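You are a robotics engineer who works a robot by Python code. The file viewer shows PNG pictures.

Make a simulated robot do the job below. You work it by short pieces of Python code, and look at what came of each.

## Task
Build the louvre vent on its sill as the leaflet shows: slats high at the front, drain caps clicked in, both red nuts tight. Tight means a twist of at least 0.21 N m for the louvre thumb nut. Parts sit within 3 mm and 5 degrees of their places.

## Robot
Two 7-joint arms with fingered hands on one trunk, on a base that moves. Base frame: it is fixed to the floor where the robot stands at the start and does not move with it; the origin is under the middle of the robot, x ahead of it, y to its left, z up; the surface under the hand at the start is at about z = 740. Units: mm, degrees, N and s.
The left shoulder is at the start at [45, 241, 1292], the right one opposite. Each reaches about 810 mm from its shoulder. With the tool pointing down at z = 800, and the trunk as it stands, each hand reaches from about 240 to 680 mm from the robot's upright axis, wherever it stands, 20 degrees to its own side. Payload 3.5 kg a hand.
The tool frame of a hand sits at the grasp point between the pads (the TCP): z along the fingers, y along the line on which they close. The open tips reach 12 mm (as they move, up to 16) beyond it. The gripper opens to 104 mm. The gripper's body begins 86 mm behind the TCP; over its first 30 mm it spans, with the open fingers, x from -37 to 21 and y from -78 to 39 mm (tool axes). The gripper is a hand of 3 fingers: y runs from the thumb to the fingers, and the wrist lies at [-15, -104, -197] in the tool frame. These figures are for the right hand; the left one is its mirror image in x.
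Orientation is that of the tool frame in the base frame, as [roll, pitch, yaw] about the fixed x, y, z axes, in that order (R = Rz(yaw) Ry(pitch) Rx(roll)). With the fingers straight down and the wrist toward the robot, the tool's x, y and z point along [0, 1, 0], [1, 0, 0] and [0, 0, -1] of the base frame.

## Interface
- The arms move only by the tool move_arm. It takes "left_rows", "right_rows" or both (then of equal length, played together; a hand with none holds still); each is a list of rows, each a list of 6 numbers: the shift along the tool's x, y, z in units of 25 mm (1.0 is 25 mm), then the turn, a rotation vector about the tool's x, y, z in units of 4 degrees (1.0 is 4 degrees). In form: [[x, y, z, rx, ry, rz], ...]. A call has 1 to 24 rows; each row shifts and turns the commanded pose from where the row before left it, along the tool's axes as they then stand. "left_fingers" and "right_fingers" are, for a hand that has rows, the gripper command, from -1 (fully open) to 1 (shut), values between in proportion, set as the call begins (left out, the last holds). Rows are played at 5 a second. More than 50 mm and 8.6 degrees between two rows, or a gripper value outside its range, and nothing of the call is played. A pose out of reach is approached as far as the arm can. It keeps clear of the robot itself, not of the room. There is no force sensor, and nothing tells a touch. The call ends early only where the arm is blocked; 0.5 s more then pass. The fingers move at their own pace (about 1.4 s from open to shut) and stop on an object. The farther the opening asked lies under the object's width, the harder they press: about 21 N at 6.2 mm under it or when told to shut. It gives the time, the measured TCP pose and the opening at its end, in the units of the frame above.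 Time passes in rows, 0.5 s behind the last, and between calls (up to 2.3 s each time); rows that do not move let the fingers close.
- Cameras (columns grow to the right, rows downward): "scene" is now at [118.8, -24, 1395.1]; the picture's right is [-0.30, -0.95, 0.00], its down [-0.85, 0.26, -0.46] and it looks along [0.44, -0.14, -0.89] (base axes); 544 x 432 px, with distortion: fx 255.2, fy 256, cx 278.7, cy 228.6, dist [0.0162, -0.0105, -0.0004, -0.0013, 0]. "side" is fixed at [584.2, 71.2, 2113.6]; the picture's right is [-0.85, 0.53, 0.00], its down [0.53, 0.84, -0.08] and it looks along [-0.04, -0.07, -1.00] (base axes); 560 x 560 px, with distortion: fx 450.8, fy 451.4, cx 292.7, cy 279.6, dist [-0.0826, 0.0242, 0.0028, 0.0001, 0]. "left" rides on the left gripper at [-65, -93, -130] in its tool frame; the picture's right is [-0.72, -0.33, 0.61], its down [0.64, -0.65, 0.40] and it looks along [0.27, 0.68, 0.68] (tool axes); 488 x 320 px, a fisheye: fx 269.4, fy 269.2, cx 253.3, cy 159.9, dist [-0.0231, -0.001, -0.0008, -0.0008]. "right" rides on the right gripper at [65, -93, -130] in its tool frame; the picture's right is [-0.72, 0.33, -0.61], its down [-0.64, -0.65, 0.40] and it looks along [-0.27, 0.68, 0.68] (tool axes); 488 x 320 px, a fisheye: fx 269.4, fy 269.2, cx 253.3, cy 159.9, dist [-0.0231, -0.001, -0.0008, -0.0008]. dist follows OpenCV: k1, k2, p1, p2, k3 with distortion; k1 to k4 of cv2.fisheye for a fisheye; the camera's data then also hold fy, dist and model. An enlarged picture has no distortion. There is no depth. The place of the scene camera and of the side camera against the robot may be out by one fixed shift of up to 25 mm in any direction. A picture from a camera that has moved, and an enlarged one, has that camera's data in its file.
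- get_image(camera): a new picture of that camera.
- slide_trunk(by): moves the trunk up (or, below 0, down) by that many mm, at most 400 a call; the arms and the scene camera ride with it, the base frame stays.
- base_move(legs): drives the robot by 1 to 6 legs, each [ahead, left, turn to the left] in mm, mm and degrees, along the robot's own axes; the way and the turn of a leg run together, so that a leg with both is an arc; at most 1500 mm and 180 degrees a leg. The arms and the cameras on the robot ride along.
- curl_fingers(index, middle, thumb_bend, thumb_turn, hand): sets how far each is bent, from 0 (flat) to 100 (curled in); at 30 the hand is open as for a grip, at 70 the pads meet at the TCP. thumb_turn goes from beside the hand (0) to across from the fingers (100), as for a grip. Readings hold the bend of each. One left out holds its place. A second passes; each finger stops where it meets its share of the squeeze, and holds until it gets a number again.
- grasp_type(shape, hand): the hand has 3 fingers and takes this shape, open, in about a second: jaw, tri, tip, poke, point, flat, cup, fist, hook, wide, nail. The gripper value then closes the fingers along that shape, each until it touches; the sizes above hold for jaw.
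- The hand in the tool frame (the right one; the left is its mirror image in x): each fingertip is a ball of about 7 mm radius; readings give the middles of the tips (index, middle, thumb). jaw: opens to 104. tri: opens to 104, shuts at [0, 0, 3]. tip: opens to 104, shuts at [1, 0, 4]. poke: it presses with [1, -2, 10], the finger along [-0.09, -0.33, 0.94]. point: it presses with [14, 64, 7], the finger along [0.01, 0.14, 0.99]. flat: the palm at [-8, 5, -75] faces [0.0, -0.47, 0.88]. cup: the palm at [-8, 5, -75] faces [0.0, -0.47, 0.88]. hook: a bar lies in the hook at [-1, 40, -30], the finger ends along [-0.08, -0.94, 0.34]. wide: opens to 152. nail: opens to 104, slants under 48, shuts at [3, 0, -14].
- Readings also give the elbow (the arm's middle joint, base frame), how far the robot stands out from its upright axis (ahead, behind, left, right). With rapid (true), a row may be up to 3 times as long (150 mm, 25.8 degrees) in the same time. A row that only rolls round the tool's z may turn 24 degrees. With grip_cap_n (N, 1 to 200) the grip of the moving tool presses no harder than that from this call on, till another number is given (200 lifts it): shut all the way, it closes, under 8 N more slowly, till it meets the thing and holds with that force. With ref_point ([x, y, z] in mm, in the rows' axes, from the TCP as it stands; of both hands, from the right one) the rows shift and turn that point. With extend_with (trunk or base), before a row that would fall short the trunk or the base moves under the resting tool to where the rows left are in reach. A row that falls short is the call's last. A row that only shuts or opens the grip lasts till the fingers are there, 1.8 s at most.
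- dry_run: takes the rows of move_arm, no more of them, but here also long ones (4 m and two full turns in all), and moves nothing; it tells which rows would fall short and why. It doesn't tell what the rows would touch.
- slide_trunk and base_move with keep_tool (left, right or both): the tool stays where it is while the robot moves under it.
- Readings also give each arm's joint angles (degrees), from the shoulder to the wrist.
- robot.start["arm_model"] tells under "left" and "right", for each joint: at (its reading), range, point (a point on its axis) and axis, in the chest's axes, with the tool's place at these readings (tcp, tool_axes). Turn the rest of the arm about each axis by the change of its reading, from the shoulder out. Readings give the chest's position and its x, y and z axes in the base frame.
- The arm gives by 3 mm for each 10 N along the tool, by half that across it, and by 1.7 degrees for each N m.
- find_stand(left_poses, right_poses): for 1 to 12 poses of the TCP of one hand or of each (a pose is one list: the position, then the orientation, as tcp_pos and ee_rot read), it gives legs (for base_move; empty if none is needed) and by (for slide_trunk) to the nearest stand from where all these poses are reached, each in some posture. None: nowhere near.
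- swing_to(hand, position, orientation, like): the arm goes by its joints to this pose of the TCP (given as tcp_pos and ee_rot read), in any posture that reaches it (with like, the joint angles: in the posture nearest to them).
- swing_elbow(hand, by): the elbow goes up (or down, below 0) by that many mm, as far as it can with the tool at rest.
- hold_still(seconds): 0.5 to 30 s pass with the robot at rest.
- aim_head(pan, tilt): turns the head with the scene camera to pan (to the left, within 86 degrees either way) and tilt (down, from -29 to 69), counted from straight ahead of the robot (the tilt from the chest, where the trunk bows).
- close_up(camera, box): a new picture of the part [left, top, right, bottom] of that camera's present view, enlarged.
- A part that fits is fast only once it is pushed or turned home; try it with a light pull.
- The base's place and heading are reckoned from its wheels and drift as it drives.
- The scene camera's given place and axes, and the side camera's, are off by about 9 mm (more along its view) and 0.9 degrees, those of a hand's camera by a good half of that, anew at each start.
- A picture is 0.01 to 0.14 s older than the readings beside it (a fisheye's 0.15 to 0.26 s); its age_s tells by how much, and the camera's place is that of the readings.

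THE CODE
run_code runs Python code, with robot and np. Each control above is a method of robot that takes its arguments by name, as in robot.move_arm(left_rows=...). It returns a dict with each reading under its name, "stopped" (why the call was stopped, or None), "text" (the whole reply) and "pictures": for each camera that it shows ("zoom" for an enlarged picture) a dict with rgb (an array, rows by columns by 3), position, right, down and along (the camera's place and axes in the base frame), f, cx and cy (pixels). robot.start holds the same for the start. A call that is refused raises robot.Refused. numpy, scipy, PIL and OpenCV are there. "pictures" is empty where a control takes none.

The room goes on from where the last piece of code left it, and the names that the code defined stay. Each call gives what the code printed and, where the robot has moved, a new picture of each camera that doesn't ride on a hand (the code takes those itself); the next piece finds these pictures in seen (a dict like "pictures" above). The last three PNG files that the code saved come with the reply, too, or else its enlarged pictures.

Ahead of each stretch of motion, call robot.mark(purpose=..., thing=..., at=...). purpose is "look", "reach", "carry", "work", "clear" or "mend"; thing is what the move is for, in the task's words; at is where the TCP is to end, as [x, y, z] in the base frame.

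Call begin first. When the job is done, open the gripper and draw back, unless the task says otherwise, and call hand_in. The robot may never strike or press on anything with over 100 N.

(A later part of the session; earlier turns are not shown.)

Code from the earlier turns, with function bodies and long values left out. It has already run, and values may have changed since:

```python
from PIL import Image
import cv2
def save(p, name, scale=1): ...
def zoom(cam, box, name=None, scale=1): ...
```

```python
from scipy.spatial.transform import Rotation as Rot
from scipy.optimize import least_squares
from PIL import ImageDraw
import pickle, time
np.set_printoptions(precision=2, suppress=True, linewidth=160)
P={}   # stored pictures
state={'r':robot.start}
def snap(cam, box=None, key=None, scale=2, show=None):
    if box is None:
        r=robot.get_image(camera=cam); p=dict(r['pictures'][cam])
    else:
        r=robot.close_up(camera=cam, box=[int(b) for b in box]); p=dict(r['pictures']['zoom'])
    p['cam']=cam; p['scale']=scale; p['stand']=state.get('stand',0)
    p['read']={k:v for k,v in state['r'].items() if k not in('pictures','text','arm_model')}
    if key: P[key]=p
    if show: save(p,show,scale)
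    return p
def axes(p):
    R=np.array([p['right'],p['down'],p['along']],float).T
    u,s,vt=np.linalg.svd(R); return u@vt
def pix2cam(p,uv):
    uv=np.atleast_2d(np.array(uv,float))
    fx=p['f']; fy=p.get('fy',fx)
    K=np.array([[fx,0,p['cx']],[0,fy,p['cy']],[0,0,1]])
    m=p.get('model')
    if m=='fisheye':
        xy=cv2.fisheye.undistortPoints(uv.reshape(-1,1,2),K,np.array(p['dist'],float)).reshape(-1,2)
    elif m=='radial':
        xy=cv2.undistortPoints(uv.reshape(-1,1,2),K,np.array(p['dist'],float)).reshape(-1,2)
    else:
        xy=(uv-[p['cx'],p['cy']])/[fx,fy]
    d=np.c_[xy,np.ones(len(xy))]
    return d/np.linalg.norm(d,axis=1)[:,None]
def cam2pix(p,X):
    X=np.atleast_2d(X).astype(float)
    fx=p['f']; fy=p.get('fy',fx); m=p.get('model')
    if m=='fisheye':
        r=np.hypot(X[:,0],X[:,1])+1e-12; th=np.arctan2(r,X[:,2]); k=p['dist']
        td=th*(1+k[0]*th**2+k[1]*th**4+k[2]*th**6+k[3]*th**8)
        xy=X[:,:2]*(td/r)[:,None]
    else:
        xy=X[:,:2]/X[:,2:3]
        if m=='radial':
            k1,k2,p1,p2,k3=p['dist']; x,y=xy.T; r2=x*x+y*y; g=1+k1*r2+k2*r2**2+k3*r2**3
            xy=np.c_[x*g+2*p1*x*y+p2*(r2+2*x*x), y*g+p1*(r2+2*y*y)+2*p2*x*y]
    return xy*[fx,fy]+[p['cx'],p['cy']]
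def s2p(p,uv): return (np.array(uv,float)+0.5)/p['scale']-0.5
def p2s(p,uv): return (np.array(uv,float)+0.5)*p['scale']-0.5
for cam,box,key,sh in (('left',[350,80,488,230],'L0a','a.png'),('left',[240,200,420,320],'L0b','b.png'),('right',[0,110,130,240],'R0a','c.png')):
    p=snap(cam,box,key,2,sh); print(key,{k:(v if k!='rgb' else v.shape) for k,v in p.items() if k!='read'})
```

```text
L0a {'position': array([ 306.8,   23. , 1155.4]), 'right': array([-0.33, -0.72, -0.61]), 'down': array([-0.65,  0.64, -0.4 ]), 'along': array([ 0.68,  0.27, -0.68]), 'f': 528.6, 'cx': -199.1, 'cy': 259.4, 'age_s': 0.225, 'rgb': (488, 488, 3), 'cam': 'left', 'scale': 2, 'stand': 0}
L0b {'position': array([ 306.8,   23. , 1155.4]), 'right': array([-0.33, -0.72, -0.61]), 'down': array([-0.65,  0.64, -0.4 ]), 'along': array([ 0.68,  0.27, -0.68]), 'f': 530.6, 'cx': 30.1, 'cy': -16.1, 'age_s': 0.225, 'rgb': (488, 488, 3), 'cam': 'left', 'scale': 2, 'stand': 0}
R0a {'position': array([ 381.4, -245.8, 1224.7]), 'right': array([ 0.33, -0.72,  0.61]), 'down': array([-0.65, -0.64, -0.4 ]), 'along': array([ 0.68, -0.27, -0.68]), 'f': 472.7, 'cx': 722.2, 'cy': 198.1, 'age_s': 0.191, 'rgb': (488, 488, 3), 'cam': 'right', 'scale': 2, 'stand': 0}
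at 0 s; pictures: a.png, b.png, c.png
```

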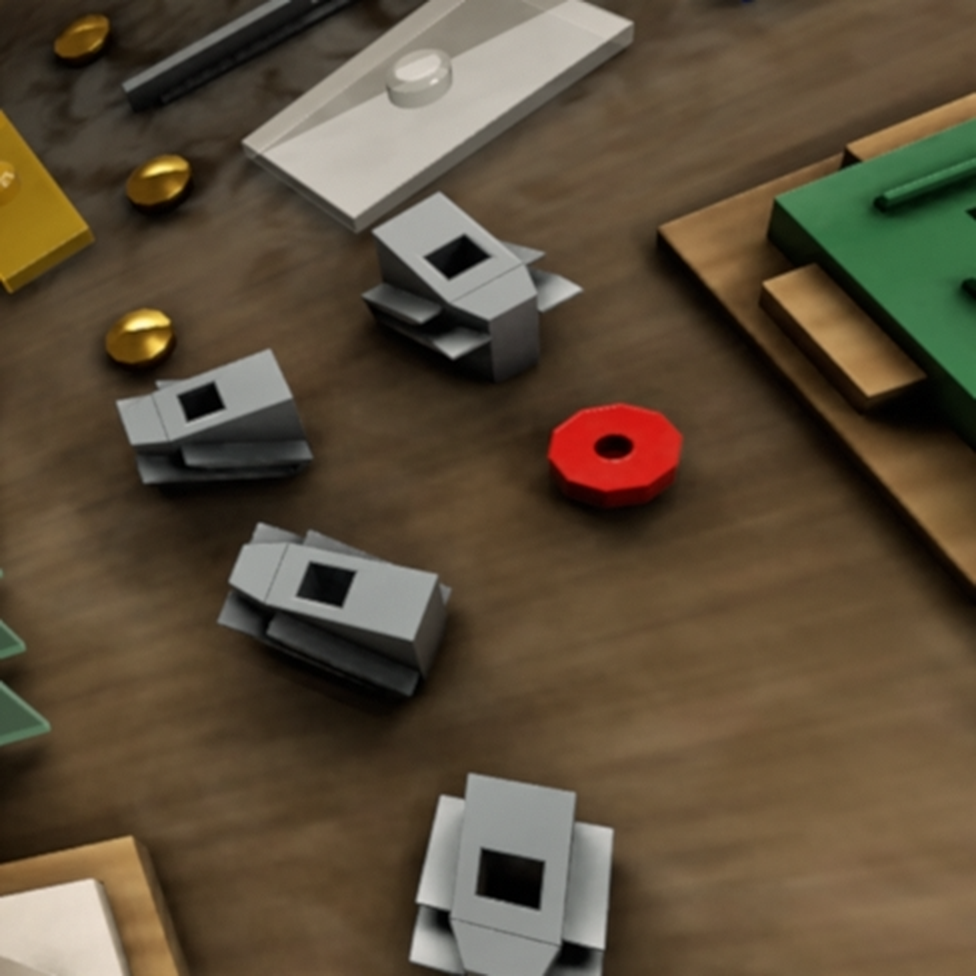

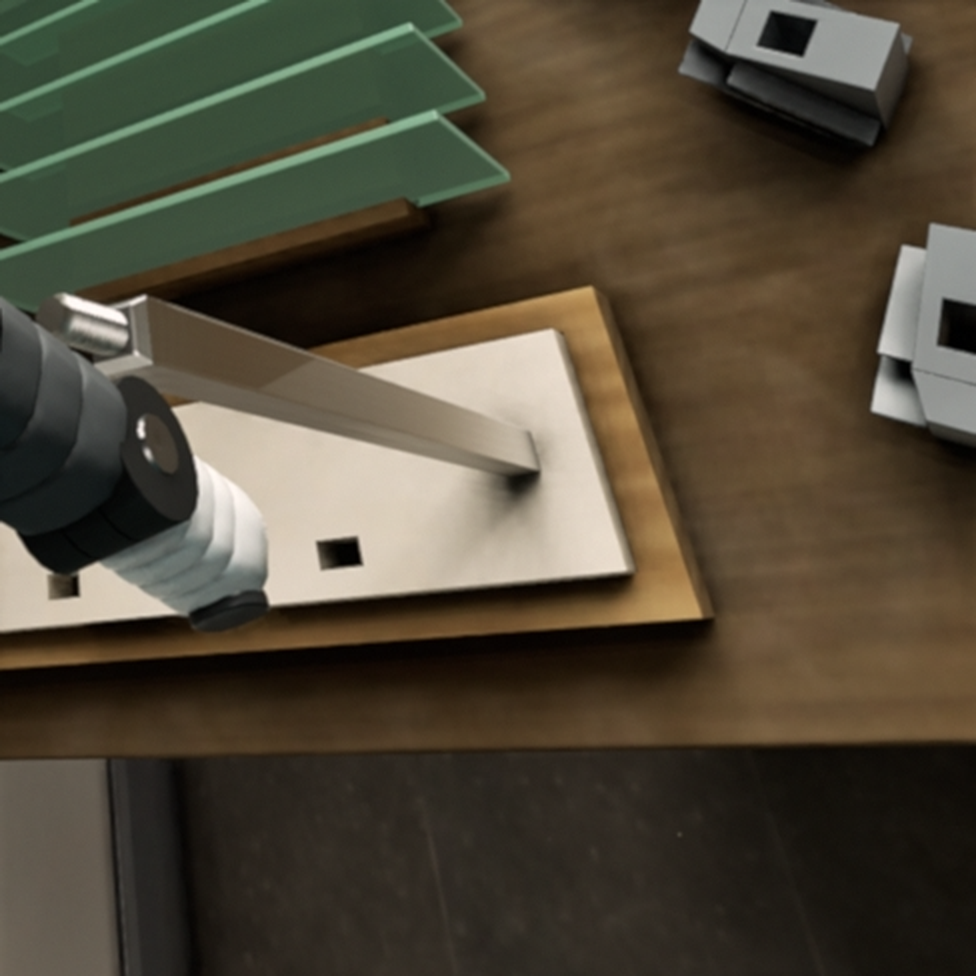

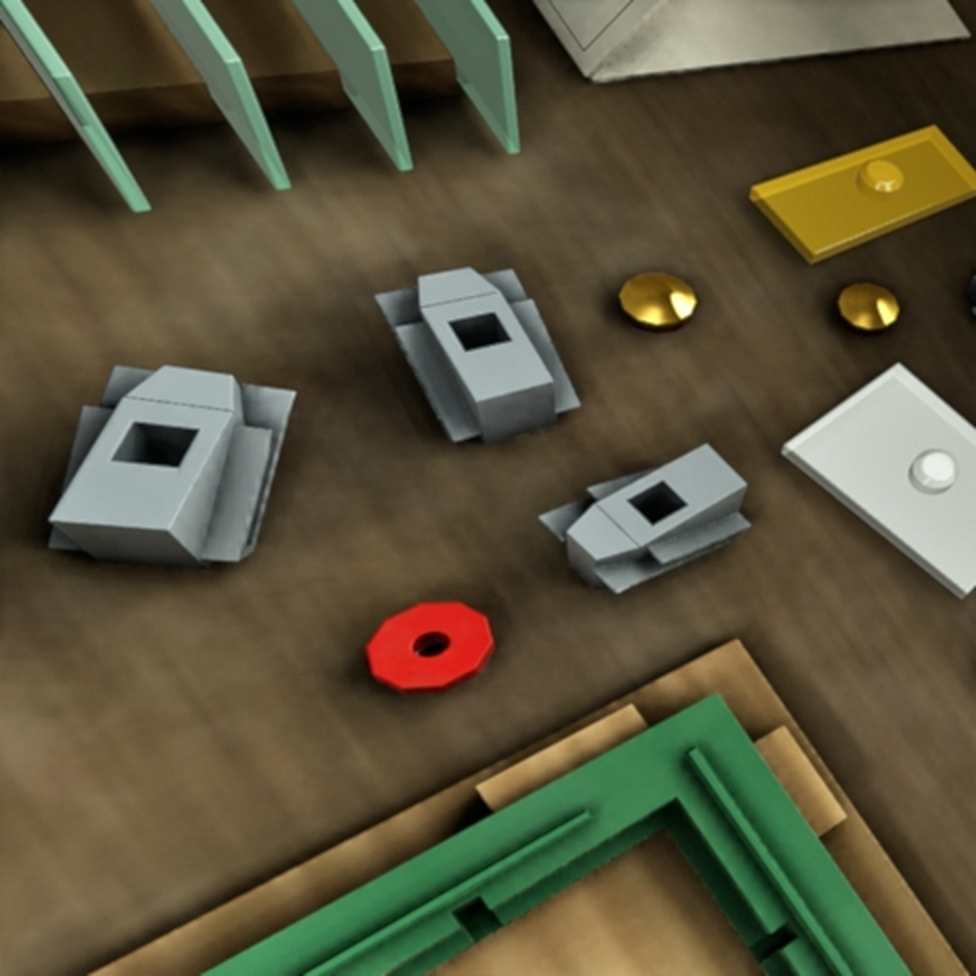

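```python
for cam,box,key in (('side',[230,175,370,315],'S_mid'),('side',[270,270,410,410],'S_sill'),('side',[270,370,430,530],'S_left'),('side',[130,0,350,220],'S_right'),
                    ('scene',[215,185,330,285],'C_mid'),('scene',[400,135,544,300],'C_right'),('scene',[110,170,235,300],'C_sill')):
    snap(cam,box,key,2)
snap('left',None,'L0',2); snap('right',None,'R0',2); snap('side',None,'S0',2); snap('scene',None,'C0',2)
CAL={c:np.zeros(6) for c in('left','right','scene','side')}   # shift (cam frame, mm), rotvec (cam frame, deg)
def campose(p,cal=None):
    cal=(CAL if cal is None else cal)[p['cam']]
    R=axes(p); return np.array(p['position'])+R@cal[:3], R@Rot.from_rotvec(np.radians(cal[3:])).as_matrix()
def ray(p,uv,cal=None):
    if isinstance(p,str): p=P[p]
    c,R=campose(p,cal); return c,(R@pix2cam(p,s2p(p,uv)).T).T
def onz(p,uv,z):
    c,d=ray(p,uv); o=c+d*((z-c[2])/d[:,2])[:,None]; return o[0] if len(o)==1 else o
def proj(p,X,cal=None):
    if isinstance(p,str): p=P[p]
    c,R=campose(p,cal); o=p2s(p,cam2pix(p,(np.atleast_2d(X)-c)@R)); return o[0] if np.ndim(X)==1 else o
def tri(obs):
    A=np.zeros((3,3)); b=np.zeros(3); rs=[]
    for k,uv in obs.items():
        c,d=ray(k,uv); d=d[0]; M=np.eye(3)-np.outer(d,d); A+=M; b+=M@c; rs.append((c,M))
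    X=np.linalg.solve(A,b); return X,np.array([np.linalg.norm(M@(X-c)) for c,M in rs])
OBS={'H1':{'S_mid':(917,585),'C_mid':(324,708),'L0a':(511,878)},
'H2':{'S_mid':(682,654),'C_mid':(335,425),'L0a':(327,584),'R0a':(156,444)},
'H3':{'S_mid':(480,719),'C_mid':(335,211),'L0a':(200,401),'R0a':(480,331)},
'H4':{'S_mid':(397,509),'C_mid':(592,188),'L0a':(457,257),'R0a':(657,502)},
'N1':{'S_mid':(573,461),'C_mid':(606,408),'L0a':(614,446),'R0a':(431,644)},
'gf':{'S_mid':(403,328),'C_mid':(805,262),'L0a':(776,196),'R0a':(719,693)},
'gb':{'S_mid':(369,389),'C_mid':(749,243),'L0a':(658,228),'R0a':(738,639)},
'bFR':{'S_sill':(541,85),'C_sill':(836,564),'L0b':(593,286),'L0a':(133,837)},
'sNR':{'C_sill':(759,756),'L0b':(632,571)},
'sFR':{'C_sill':(791,582),'L0b':(553,328)},
'dR':{'S_sill':(785,314),'C_sill':(528,706),'L0b':(339,553)},
'N2':{'S_right':(815,559),'C_right':(339,635)},
'H6':{'S_right':(260,524),'C_right':(375,111)},
}
for k,o in OBS.items(): print(k,*tri(o))
```

```text
H1 [346.94 -14.87 788.08] [6.54 7.51 9.83]
H2 [438.16 -42.05 776.84] [ 8.75  7.92 10.19  5.93]
H3 [515.28 -61.24 778.46] [ 8.49  9.74 11.19  7.5 ]
H4 [ 500.04 -145.49  776.64] [ 9.22 10.57 11.45  7.37]
N1 [ 431.69 -129.92  750.89] [ 9.71  9.6  11.22  6.37]
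gf [ 460.66 -208.43  760.87] [ 9.27 11.17 11.95  8.02]
gb [ 483.04 -197.7   742.21] [ 9.91 10.99 11.79  8.24]
bFR [413.08  55.91 771.87] [ 5.65 10.39  6.23  5.92]
sNR [355.96 110.59 713.78] [0.29 0.29]
sFR [441.33  89.61 680.04] [1.05 1.05]
dR [382.86 173.73 781.99] [2.92 6.76 7.74]
N2 [ 238.03 -494.36  742.09] [8.83 8.83]
H6 [ 534.26 -698.35  757.06] [9.69 9.69]
at 0 s; pictures: 025_zoom.png, 026_zoom.png, 027_zoom.png
```

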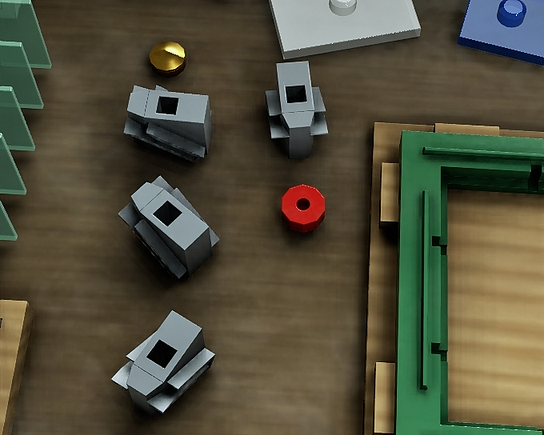

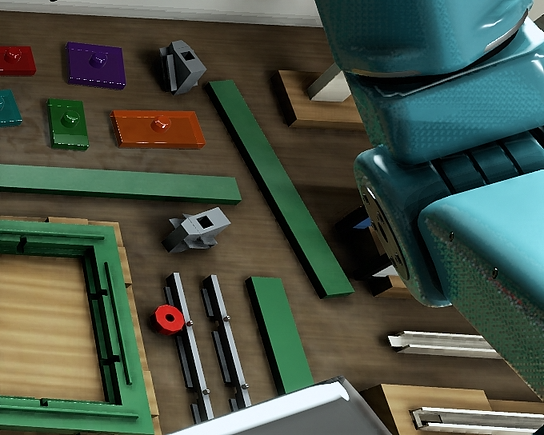

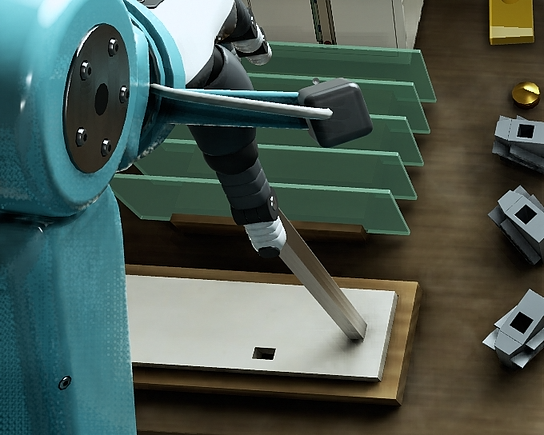

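```python
def tool(hand,rd=None):
    rd=rd or state['r']
    return np.array(rd[hand+'_tcp_pos'],float), Rot.from_euler('xyz',rd[hand+'_ee_rot'],degrees=True).as_matrix()
def tips(hand,rd=None):
    rd=rd or state['r']; t,R=tool(hand,rd); return t+np.array(rd[hand+'_fingertips'])@R.T
def img(p):
    if isinstance(p,str): p=P[p]
    im=Image.fromarray(p['rgb']); return im.resize((int(im.width*p['scale']),int(im.height*p['scale'])),Image.LANCZOS)
def draw_ball(p,im,X,rad=7,col=(255,0,0)):
    if isinstance(p,str): p=P[p]
    c,R=campose(p); d=X-c; d/=np.linalg.norm(d); a=np.cross(d,[0.3,0.2,0.9]); a/=np.linalg.norm(a); b=np.cross(d,a)
    th=np.linspace(0,2*np.pi,40); uv=proj(p,X+rad*(np.outer(np.cos(th),a)+np.outer(np.sin(th),b)))
    ImageDraw.Draw(im).line([tuple(x) for x in uv],fill=col,width=1)
def mosaic(ims,name,cols=2):
    w=max(i.width for i in ims); h=max(i.height for i in ims); rows=(len(ims)+cols-1)//cols
    M=Image.new('RGB',(w*cols,h*rows))
    for i,im in enumerate(ims): M.paste(im,((i%cols)*w,(i//cols)*h))
    M.save(name)
def zoom_at(cam,X,half,key=None,scale=2,show=None):
    p=snap(cam,None,None,1); uv=proj(p,np.array(X,float)); h,w=p['rgb'].shape[:2]
    hh=half*h/w if cam=='scene' else half
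    x0=int(round(np.clip(uv[0]-half,0,w-2*half))); y0=int(round(np.clip(uv[1]-hh,0,h-2*hh)))
    return snap(cam,[x0,y0,x0+2*half,y0+int(round(2*hh))],key,scale,show)
ims=[]
for hand in('left','right'):
    T=tips(hand)
    for j,nm in((0,'f'),(2,'t')):
        p=zoom_at(hand,T[j],35,hand[0].upper()+'0'+nm,1); im=img(p)
        for X in T: draw_ball(p,im,X)
        ims.append(im); print(hand,nm,proj(p,T))
mosaic(ims,'a.png')
ims=[]
for cam,hand,j in(('scene','left',2),('scene','right',0),('side','left',0),('side','right',0)):
    T=tips(hand); p=zoom_at(cam,T[j],45,cam+hand+'0',1); im=img(p)
    for X in T: draw_ball(p,im,X)
    ims.append(im); print(cam,hand,proj(p,T))
mosaic(ims,'b.png')
```

```text
left f [[ 247.53  247.36]
 [ 163.02  332.88]
 [ 675.09 1324.59]]
left t [[ -85.3  -516.59]
 [-147.63 -453.52]
 [ 230.02  277.86]]
right f [[ 240.91  243.49]
 [ 348.77  340.51]
 [-161.6  1328.14]]
right t [[ 557.45 -507.69]
 [ 637.52 -435.66]
 [ 258.58  297.65]]
scene left [[ 246.64 -124.05]
 [ 196.6  -110.59]
 [ 273.62  218.05]]
scene right [[273.3  217.43]
 [324.23 206.74]
 [472.34 453.35]]
side left [[278.7  279.59]
 [297.42 314.15]
 [538.32 131.57]]
side right [[284.72 284.81]
 [259.3  247.01]
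 [533.59 112.55]]
at 0 s; pictures: a.png, b.png
```

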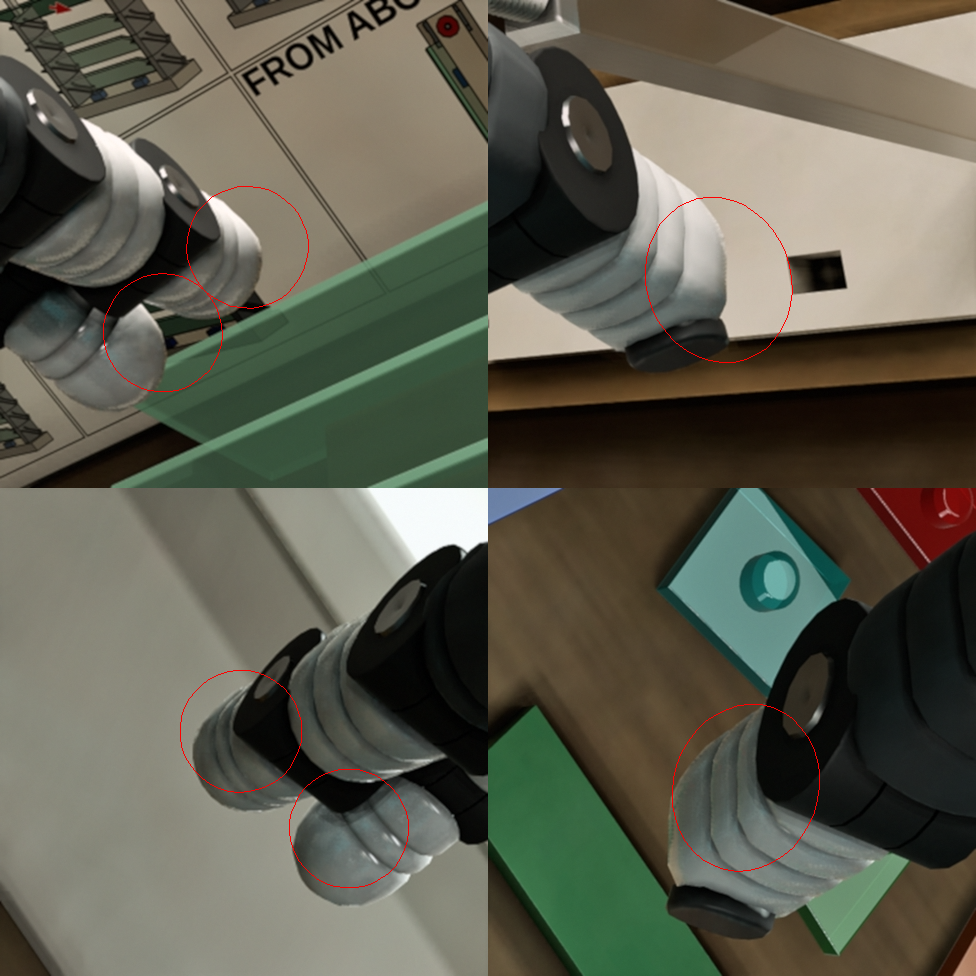

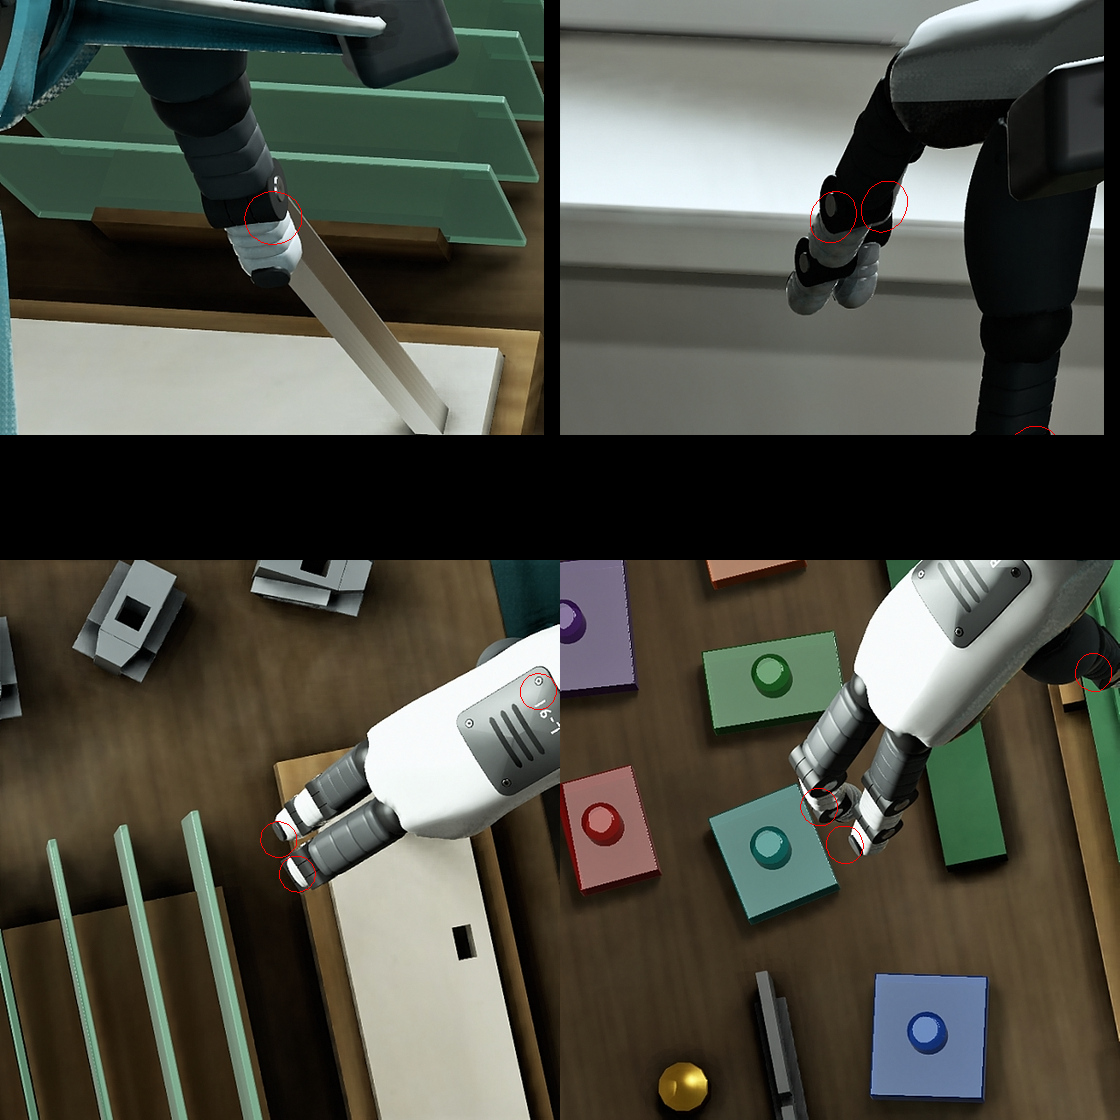

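```python
CAL['shift']=np.zeros(3)
STAND={0:np.zeros(3)}   # true = Rz(dth) about reading's robot place, plus dx, dy
VIEW={}
def stand_T(k,xyh,S=None):
    s=(STAND if S is None else S)[k]; Rz=Rot.from_euler('z',s[2],degrees=True).as_matrix(); o=np.array([xyh[0],xyh[1],0.])
    return Rz, o+np.array([s[0],s[1],0])-Rz@o
SXY={0:robot.start['robot x, y, heading']}
def campose(p,cal=None,S=None):
    cal=CAL if cal is None else cal; cc=cal[p['cam']]
    if '_R' not in p: p['_R']=axes(p)
    R=p['_R']; c=np.array(p['position'])+R@cc[:3]; R=R@Rot.from_rotvec(np.radians(cc[3:])).as_matrix()
    if p['cam'] in('scene','side'): c=c+cal['shift']
    if p['cam']!='side':
        Rz,t=stand_T(p['stand'],SXY[p['stand']],S); c=Rz@c+t; R=Rz@R
    return c,R
TIPOBS=[('L0f','left',0,(205,262),1.0),('L0f','left',1,(110,352),1.0),('L0t','left',2,(168,285),1.5),
        ('R0f','right',0,(250,268),1.0),('R0f','right',1,(351,361),1.0),('R0t','right',2,(254,335),2.0),
        ('sceneleft0','left',2,(268,255),1.5),('sceneright0','right',0,(248,291),1.5),('sceneright0','right',1,(294,284),1.5),
        ('sideleft0','left',0,(292,266),3),('sideleft0','left',1,(308,305),3),('sideright0','right',0,(297,277),3),('sideright0','right',1,(278,243),3)]
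PTS={}; SAMEZ=[['H1','H2','H3','H4','H6'],['N1','N2'],['sNR','sFR','dR']]
def BA(verbose=True):
    names=[k for k in OBS if len(OBS[k])>=2]
    for k in names:
        if k not in PTS: PTS[k]=tri(OBS[k])[0]
    cams=['left','right','scene','side']; sk=[k for k in STAND if k!=0]
    x0=np.concatenate([CAL[c] for c in cams]+[CAL['shift']]+[STAND[k] for k in sk]+[PTS[k] for k in names])
    ob=[(k,pk,pix2cam(P[pk],s2p(P[pk],uv))[0]) for k in names for pk,uv in OBS[k].items()]
    tb=[(pk,h,j,pix2cam(P[pk],s2p(P[pk],uv))[0],s) for pk,h,j,uv,s in TIPOBS]
    def unpack(x):
        cal={c:x[6*i:6*i+6] for i,c in enumerate(cams)}; cal['shift']=x[24:27]
        S={0:np.zeros(3)}; S.update({k:x[27+3*i:30+3*i] for i,k in enumerate(sk)}); o=27+3*len(sk)
        return cal,S,{k:x[o+3*i:o+3*i+3] for i,k in enumerate(names)}
    def res(x,detail=False):
        cal,S,pts=unpack(x); cp={}; out=[]; det=[]
        def CP(pk):
            if pk not in cp: cp[pk]=campose(P[pk],cal,S)
            return cp[pk]
        for k,pk,d in ob:
            c,R=CP(pk); v=(pts[k]-c)@R; e=v-d*(v@d); out.append(e/(0.35+0.0004*np.linalg.norm(v))); det.append((k,pk,np.linalg.norm(e)))
        for pk,h,j,d,s in tb:
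            c,R=CP(pk); Rz,t=stand_T(P[pk]['stand'],SXY[P[pk]['stand']],S); v=(Rz@tips(h,P[pk]['read'])[j]+t-c)@R; e=v-d*(v@d); out.append(e/s); det.append((h+str(j),pk,np.linalg.norm(e)))
        for g in SAMEZ:
            z=np.array([pts[k][2] for k in g if k in pts]); out.append((z-z.mean())/0.2)
        for c in cams:
            s=(3.5,0.35) if c in('left','right') else (7,0.6)
            out.append(cal[c][:3]/s[0]); out.append(cal[c][3:]/s[1])
        out.append(cal['shift']/12)
        for k in sk: out.append(S[k]/[20,20,2])
        return det if detail else np.concatenate(out)
    sol=least_squares(res,x0,loss='soft_l1',f_scale=2)
    cal,S,pts=unpack(sol.x); CAL.update(cal); STAND.update(S); PTS.update(pts)
    if verbose:
        for c in CAL: print(c,CAL[c])
        print(STAND)
        det=res(sol.x,True); print('rms',np.sqrt(np.mean([d[2]**2 for d in det]))); print([(a,b,round(c,1)) for a,b,c in det if c>1.0])
    return sol
sol=BA()
for k in PTS: print(k,PTS[k])
```

```text
left [ 4.3  -1.38 -4.41  0.22  0.45  0.15]
right [ 0.03 -2.42  0.08  0.06 -0.23  0.09]
scene [ 1.56 -3.76 -2.1   0.71  0.58 -0.54]
side [ 3.48  0.95  0.2  -0.24 -0.64 -0.23]
shift [-1.91  1.25 10.35]
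{0: array([0., 0., 0.])}
rms 0.7746446614362011
[('gf', 'S_mid', np.float64(1.4)), ('left0', 'L0f', np.float64(1.0)), ('left2', 'L0t', np.float64(1.1)), ('right2', 'R0t', np.float64(1.3)), ('left1', 'sideleft0', np.float64(1.5)), ('right0', 'sideright0', np.float64(3.9)), ('right1', 'sideright0', np.float64(1.8))]
H1 [352.4  -21.13 783.52]
H2 [441.46 -46.39 783.54]
H3 [519.22 -65.45 783.52]
H4 [ 503.42 -149.53  783.52]
N1 [ 434.77 -133.91  759.91]
gf [ 463.82 -212.44  769.47]
gb [ 486.49 -201.81  749.77]
bFR [418.95  50.84 758.91]
sNR [345.39  91.75 771.29]
sFR [411.35  68.23 771.29]
dR [389.64 172.13 771.3 ]
N2 [ 249.25 -499.36  759.92]
H6 [ 544.66 -698.36  783.53]
at 0 s; pictures: none, as the robot has not moved
```

```python
zs=771.3
sFL=onz('S_sill',(756,896),zs); dL=onz('S_sill',(851,628),zs); dR=PTS['dR']
print('sFL',sFL,'sFR',PTS['sFR'],np.linalg.norm(sFL-PTS['sFR']),'dL',dL,np.linalg.norm(dL-dR))
vv=sFL-PTS['sFR']; vv[2]=0; vv/=np.linalg.norm(vv); TH=np.degrees(np.arctan2(-vv[0],vv[1])); print('heading',TH, np.degrees(np.arctan2(-(dL-dR)[0],(dL-dR)[1])))
RT=Rot.from_euler('z',TH,degrees=True).as_matrix()
def T(X): return np.array(X)@RT
def W(x): return np.array(x,float)@RT.T
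for k in PTS: print(k,T(PTS[k]))
print('sFL',T(sFL),'dL',T(dL))
for n,uv in (('H7',(366,155)),('H8',(612,413)),('H9',(835,513)),('H10',(141,742)),('tan',(665,579))): print(n,T(onz('S_left',uv,783.5)))
for n,uv,z in (('cap1',(433,328),765),('cap2',(455,442),765),('railF',(363,877),752),('railN',(941,771),752),('tablecorner',(1068,850),740),('edge',(880,0),740),('floorwall',(990,385),0),('floorwall2',(1119,357),0),('leaf',(188,540),740)): print(n,T(onz('S_left',uv,z)))
print('H5',T(onz('C_right',(408,444),783.5)))
for uv in ((443,146),(571,775),(77,221),(200,849)): print('slat',T(onz('S_sill',uv,805)))
print('slat top R', T(tri({'S_sill':(441,147),'C_sill':(781,380),'L0b':(436,114)})[0]),tri({'S_sill':(441,147),'C_sill':(781,380),'L0b':(436,114)})[1])
print('slat bot R', T(tri({'S_sill':(427,157),'C_sill':(819,467),'L0b':(508,178)})[0]))
print('post L base',T(onz('S_sill',(832,818),zs)))
zoom_at('side',W([330,440,1000]),45,'S_postL',2,'a.png')
snap('left',[90,240,250,320],'L0c',2,'b.png')
save(P['S0'],'c.png',2)
```

```text
sFL [514.95 348.97 771.3 ] sFR [411.35  68.23 771.29] 299.2466364652911 dL [431.46 284.3  771.3 ] 119.71606631885176
heading -20.253705587037526 -20.448293388578644
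H1 [337.92 102.16 783.52]
H2 [430.22 109.3  783.54]
H3 [509.77 118.34 783.52]
H4 [524.06  33.98 783.52]
N1 [454.25  24.88 759.91]
gf [508.68 -38.74 769.47]
gb [526.27 -20.92 749.77]
bFR [375.45 192.73 758.91]
sNR [292.27 205.65 771.29]
sFR [362.3  206.41 771.29]
dR [305.96 296.37 771.3 ]
N2 [ 406.71 -382.2   759.92]
H6 [ 752.74 -466.63  783.53]
sFL [362.3  505.66 771.3 ] dL [306.37 416.09 771.3 ]
H7 [491.23 507.56 783.5 ]
H8 [410.15 635.37 783.5 ]
H9 [325.52 695.21 783.5 ]
H10 [636.17 729.7  783.5 ]
tan [402.69 707.71 783.5 ]
cap1 [477.52 589.42 765.  ]
cap2 [478.24 638.91 765.  ]
railF [555.61 815.32 752.  ]
railN [299.72 821.22 752.  ]
tablecorner [250.78 869.69 740.  ]
edge [250.68 494.23 740.  ]
floorwall [ 91.25 881.05   0.  ]
floorwall2 [  1.24 880.25   0.  ]
leaf [602.2  663.71 740.  ]
H5 [ 510.72 -429.23  783.5 ]
slat [421.07 209.88 805.  ]
slat [422.87 443.94 805.  ]
slat [559.16 209.8  805.  ]
slat [560.71 443.01 805.  ]
slat top R [423.64 210.24 823.88] [0.83 1.07 0.44]
slat bot R [423.43 210.65 747.87]
post L base [328.44 483.29 771.3 ]
at 0 s; pictures: a.png, b.png, c.png
```

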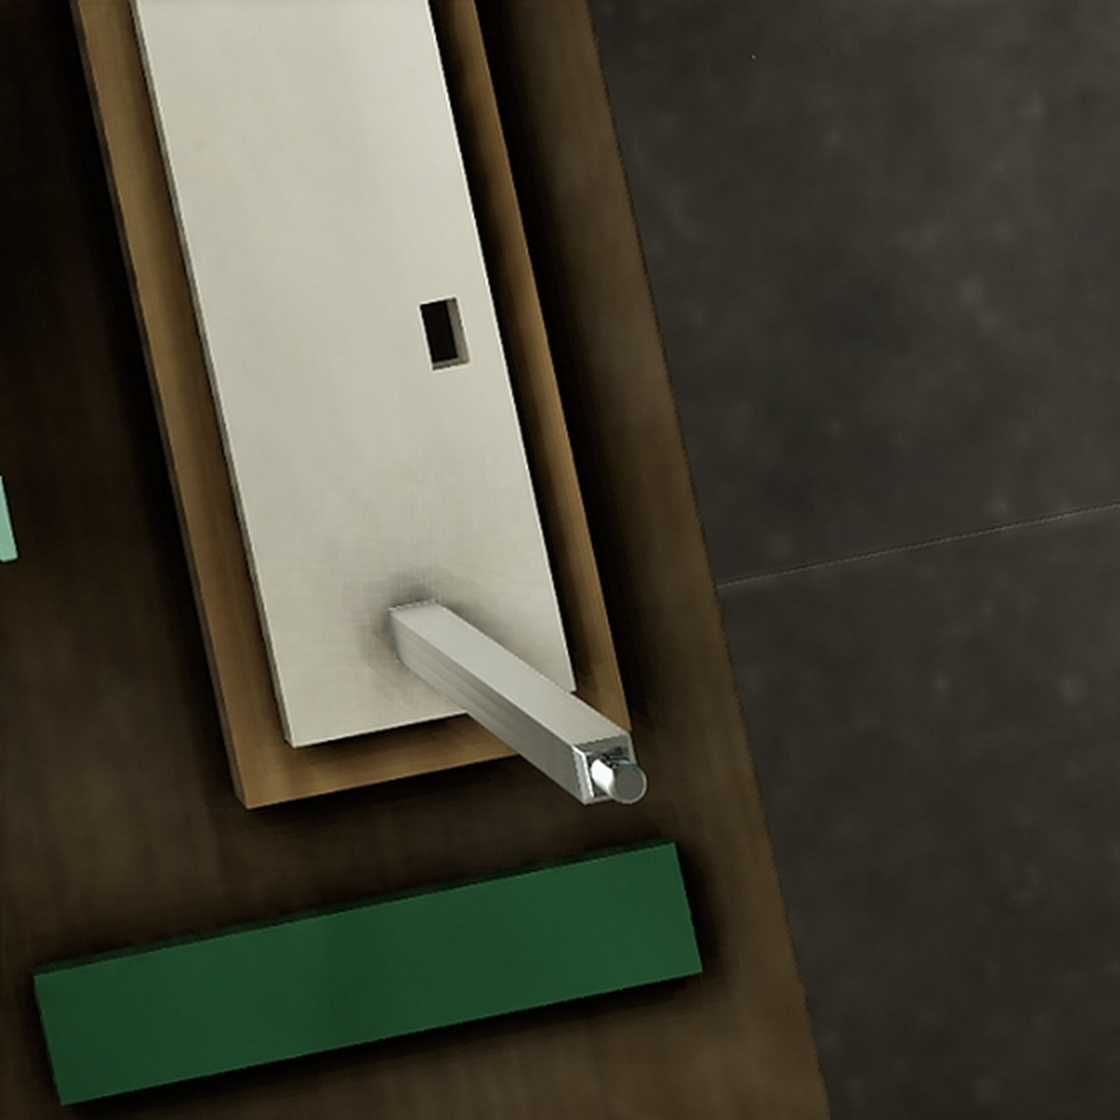

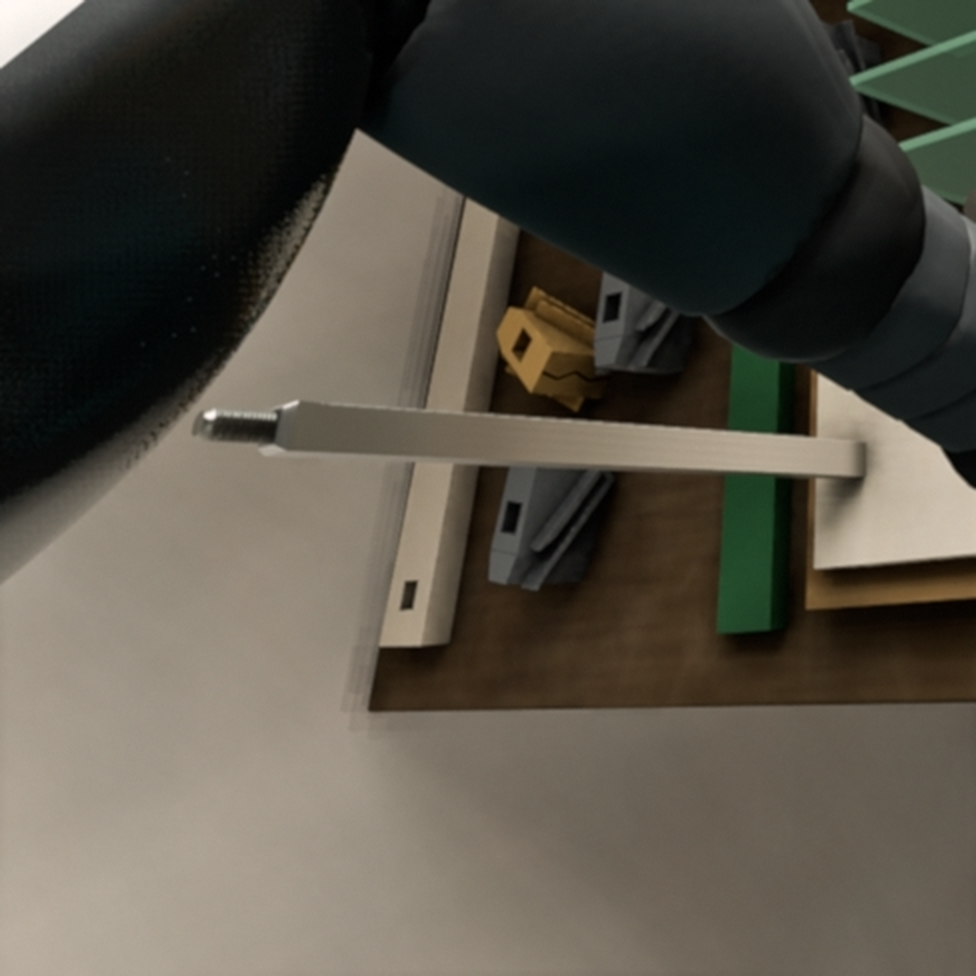

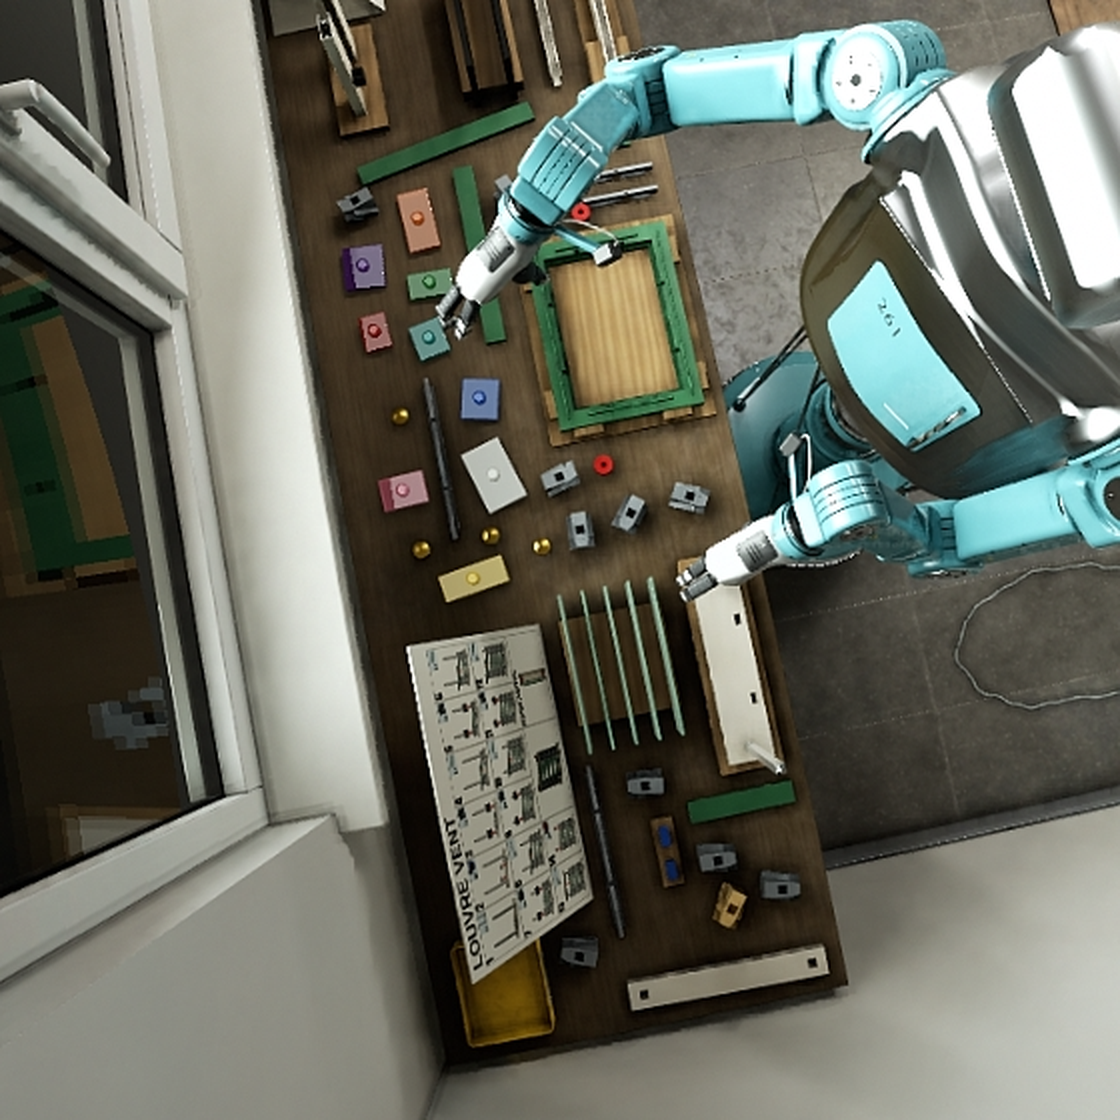

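```python
snap('side',[440,250,560,370],'floor',1,'a.png')
a=zoom_at('left',PTS['H1']-[0,0,20],32,'L0H1',1); b=zoom_at('left',PTS['H2']-[0,0,20],32,'L0H2',1)
c=zoom_at('left',W([325,695,765]),30,'L0H9',1); d=zoom_at('right',PTS['H4']-[0,0,20],30,'R0H4',1)
mosaic([img(x) for x in(a,b,c,d)],'b.png')
a=zoom_at('scene',W([480,80,770]),45,'C_H',2,'c.png')
```

```text
at 0 s; pictures: a.png, b.png, c.png
```

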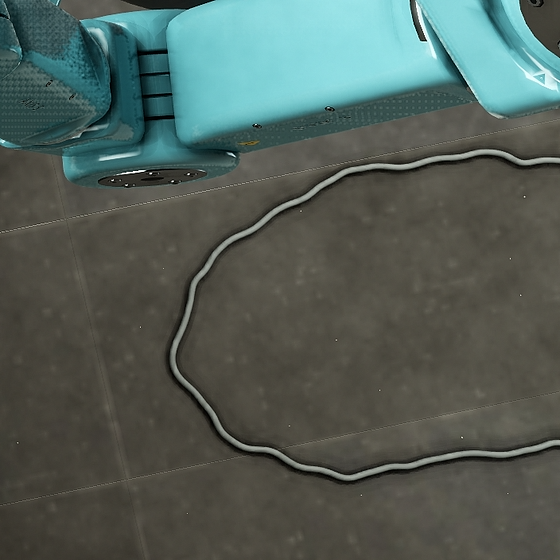

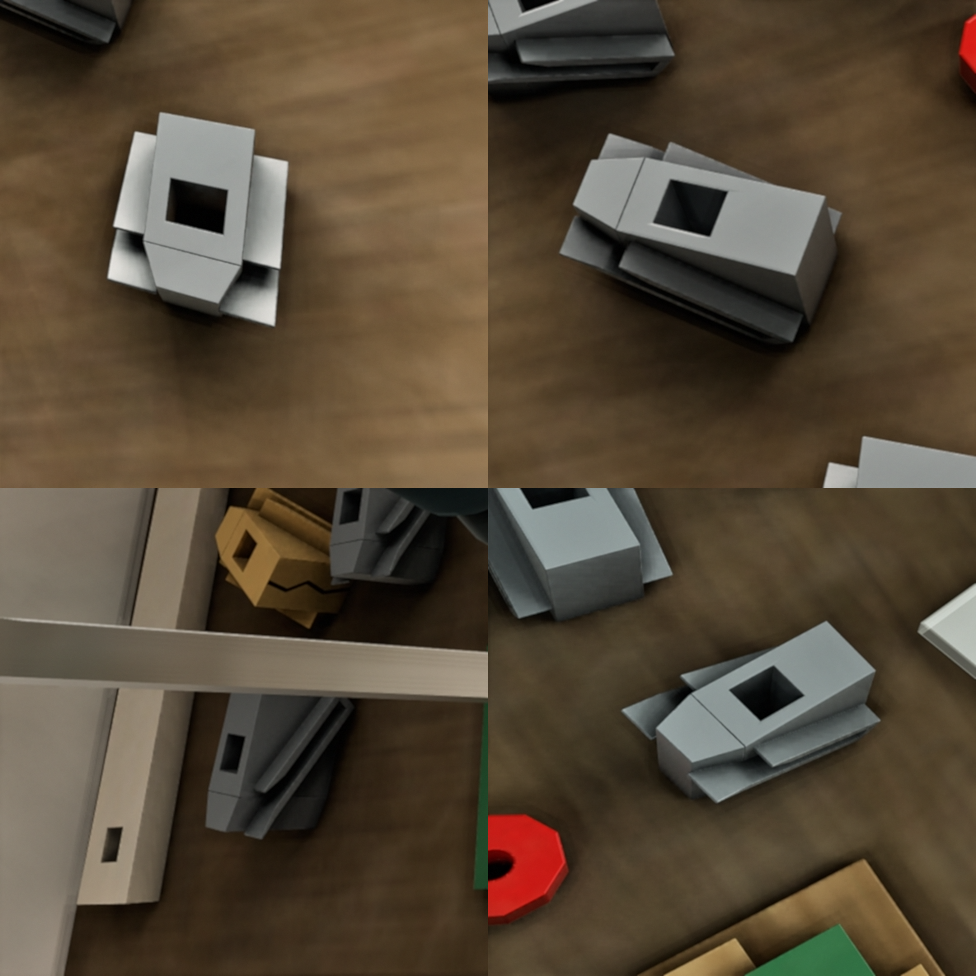

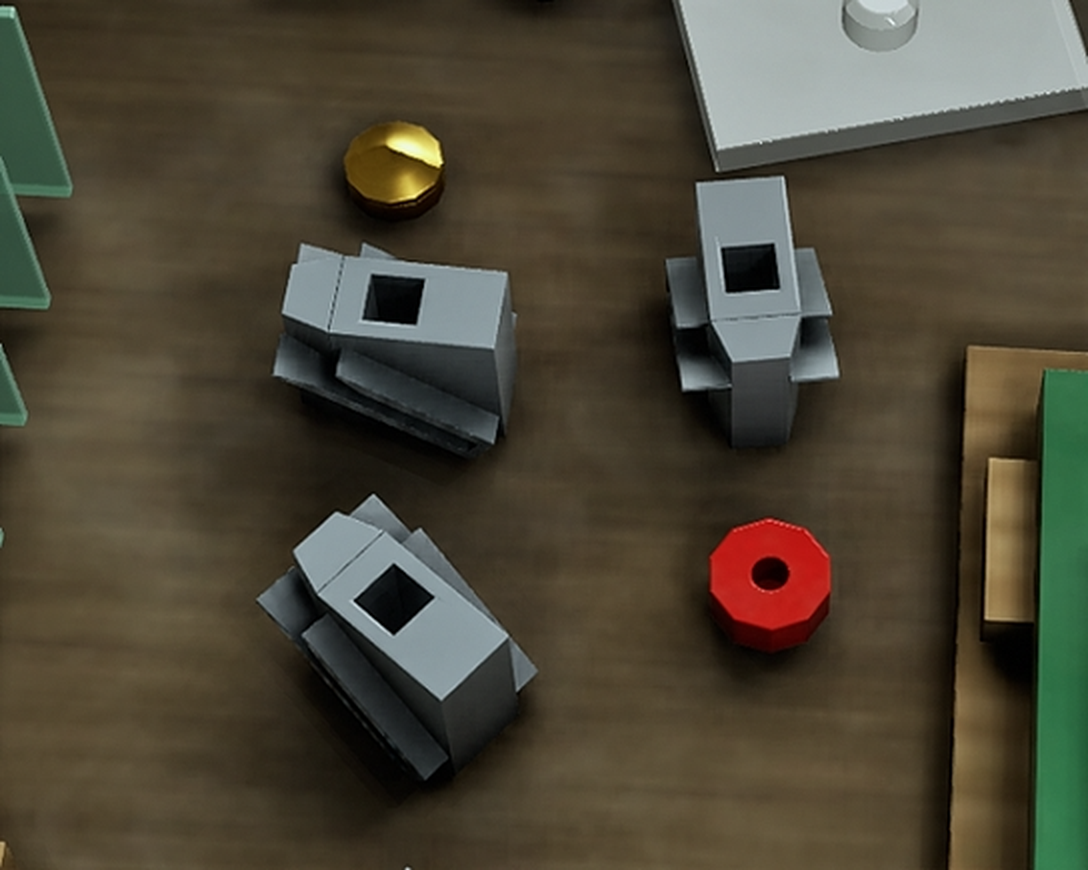

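```python
print('cable',T(onz('floor',[(172,360),(215,250),(350,170),(490,152),(559,160),(230,440),(345,478),(559,445)],3)))
print('base outline',T(onz('S0',[(722,390),(760,358),(800,352),(800,567),(830,565)],200)))
z=783.5
def local(X,o,b):
    R=Rot.from_euler('z',b,degrees=True).as_matrix(); return (np.array(X)-o)@R
top=onz('C_H',[(696,181),(784,176),(801,314),(790,358),(732,361),(710,319),(720,246),(775,244),(780,290),(724,293)],z)
o=top[6:].mean(0); d=(top[0]+top[1]-top[3]-top[4]); b=np.degrees(np.arctan2(d[1],d[0])); print('H4 b',b-TH); print(local(top,o,b))
for n,ob in (('low fin tip R',{'C_H':(838,377),'R0H4':(719-488,803-488)}),('up fin tip R',{'C_H':(833,313),'R0H4':(773-488,767-488)}),('up fin back R',{'C_H':(815,247),'R0H4':(881-488,720-488)}),
             ('low fin tip L',{'C_H':(682,391),'R0H4':(621-488,711-488),'L0a':(452,359)}),('up fin tip L',{'C_H':(676,328),'R0H4':(681-488,677-488),'L0a':(419,321)}),('nose bottom',{'C_H':(732,446),'L0a':(494,381)})):
    X,e=tri(ob); print(n,local(X,o,b),e)
top=onz('C_H',[(507,631),(442,700),(317,593),(293,551),(337,511),(383,531),(395,564),(434,597),(394,634),(354,600)],z)
o=top[6:].mean(0); d=(top[0]+top[1]-top[3]-top[4]); b=np.degrees(np.arctan2(d[1],d[0])); print('H2 b',b-TH); print(local(top,o,b))
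print('stud L',T(tri({'S_postL':(629,783),'L0c':(203,423)})[0]),tri({'S_postL':(629,783),'L0c':(203,423)})[1])
print('post L corners',T(onz('S_postL',[(388,610),(436,600),(398,657)],771.3)))
print('post R corners',T(onz('C_sill',[(696,677),(727,682),(735,650)],771.3)),T(onz('L0b',[(540,472),(531,431),(503,477)],771.3)))
print('nut',T(onz('C_H',[(769,518),(805,529),(830,557),(831,591),(709,558),(710,593),(770,627)],760)))
```

```text
cable [[-303.07  501.71    3.  ]
 [-374.36  398.26    3.  ]
 [-533.73  344.55    3.  ]
 [-682.84  355.74    3.  ]
 [-751.88  378.63    3.  ]
 [-342.97  595.1     3.  ]
 [-451.1   657.47    3.  ]
 [-677.71  668.82    3.  ]]
base outline [[ 142.09 -186.3   200.  ]
 [  44.46 -240.05  200.  ]
 [ -45.19 -236.06  200.  ]
 [  61.23  225.15  200.  ]
 [  -3.24  233.97  200.  ]]
H4 b 8.842031073970295
[[ 26.28  10.61   0.  ]
 [ 25.83 -10.93   0.  ]
 [-14.   -10.91   0.  ]
 [-25.94  -7.03   0.  ]
 [-25.52   6.71   0.  ]
 [-13.44  10.82   0.  ]
 [  6.95   6.53   0.  ]
 [  6.33  -6.74   0.  ]
 [ -6.82  -6.61   0.  ]
 [ -6.46   6.82   0.  ]]
low fin tip R [-25.98 -18.99 -10.68] [0.18 0.18]
up fin tip R [-10.97 -19.23  -5.72] [0.14 0.14]
up fin back R [ 25.49 -19.24 -31.84] [0.28 0.28]
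low fin tip L [-26.57  18.87 -10.23] [0.13 0.17 0.26]
up fin tip L [-10.65  18.73  -6.96] [0.23 0.33 0.51]
nose bottom [-24.54   6.32 -41.95] [0.26 0.26]
H2 b -128.50200798752073
[[ 24.58  11.2    0.  ]
 [ 25.71 -10.82   0.  ]
 [-13.98 -10.69   0.  ]
 [-25.71  -6.82   0.  ]
 [-25.66   7.2    0.  ]
 [-14.15  10.58   0.  ]
 [ -6.11   6.38   0.  ]
 [  6.37   6.32   0.  ]
 [  6.24  -6.36   0.  ]
 [ -6.51  -6.34   0.  ]]
stud L [ 328.16  484.04 1011.06] [1.36 1.36]
post L corners [[333.66 478.48 771.3 ]
 [321.78 478.46 771.3 ]
 [333.7  489.92 771.3 ]]
post R corners [[321.3  235.47 771.3 ]
 [320.04 223.22 771.3 ]
 [332.98 222.7  771.3 ]] [[321.3  223.48 771.3 ]
 [333.24 222.65 771.3 ]
 [321.45 235.22 771.3 ]]
nut [[468.63  25.82 760.  ]
 [466.2   17.1  760.  ]
 [459.06  10.82 760.  ]
 [450.05  10.18 760.  ]
 [457.    39.43 760.  ]
 [447.74  38.61 760.  ]
 [439.71  24.02 760.  ]]
at 0 s; pictures: none, as the robot has not moved
```

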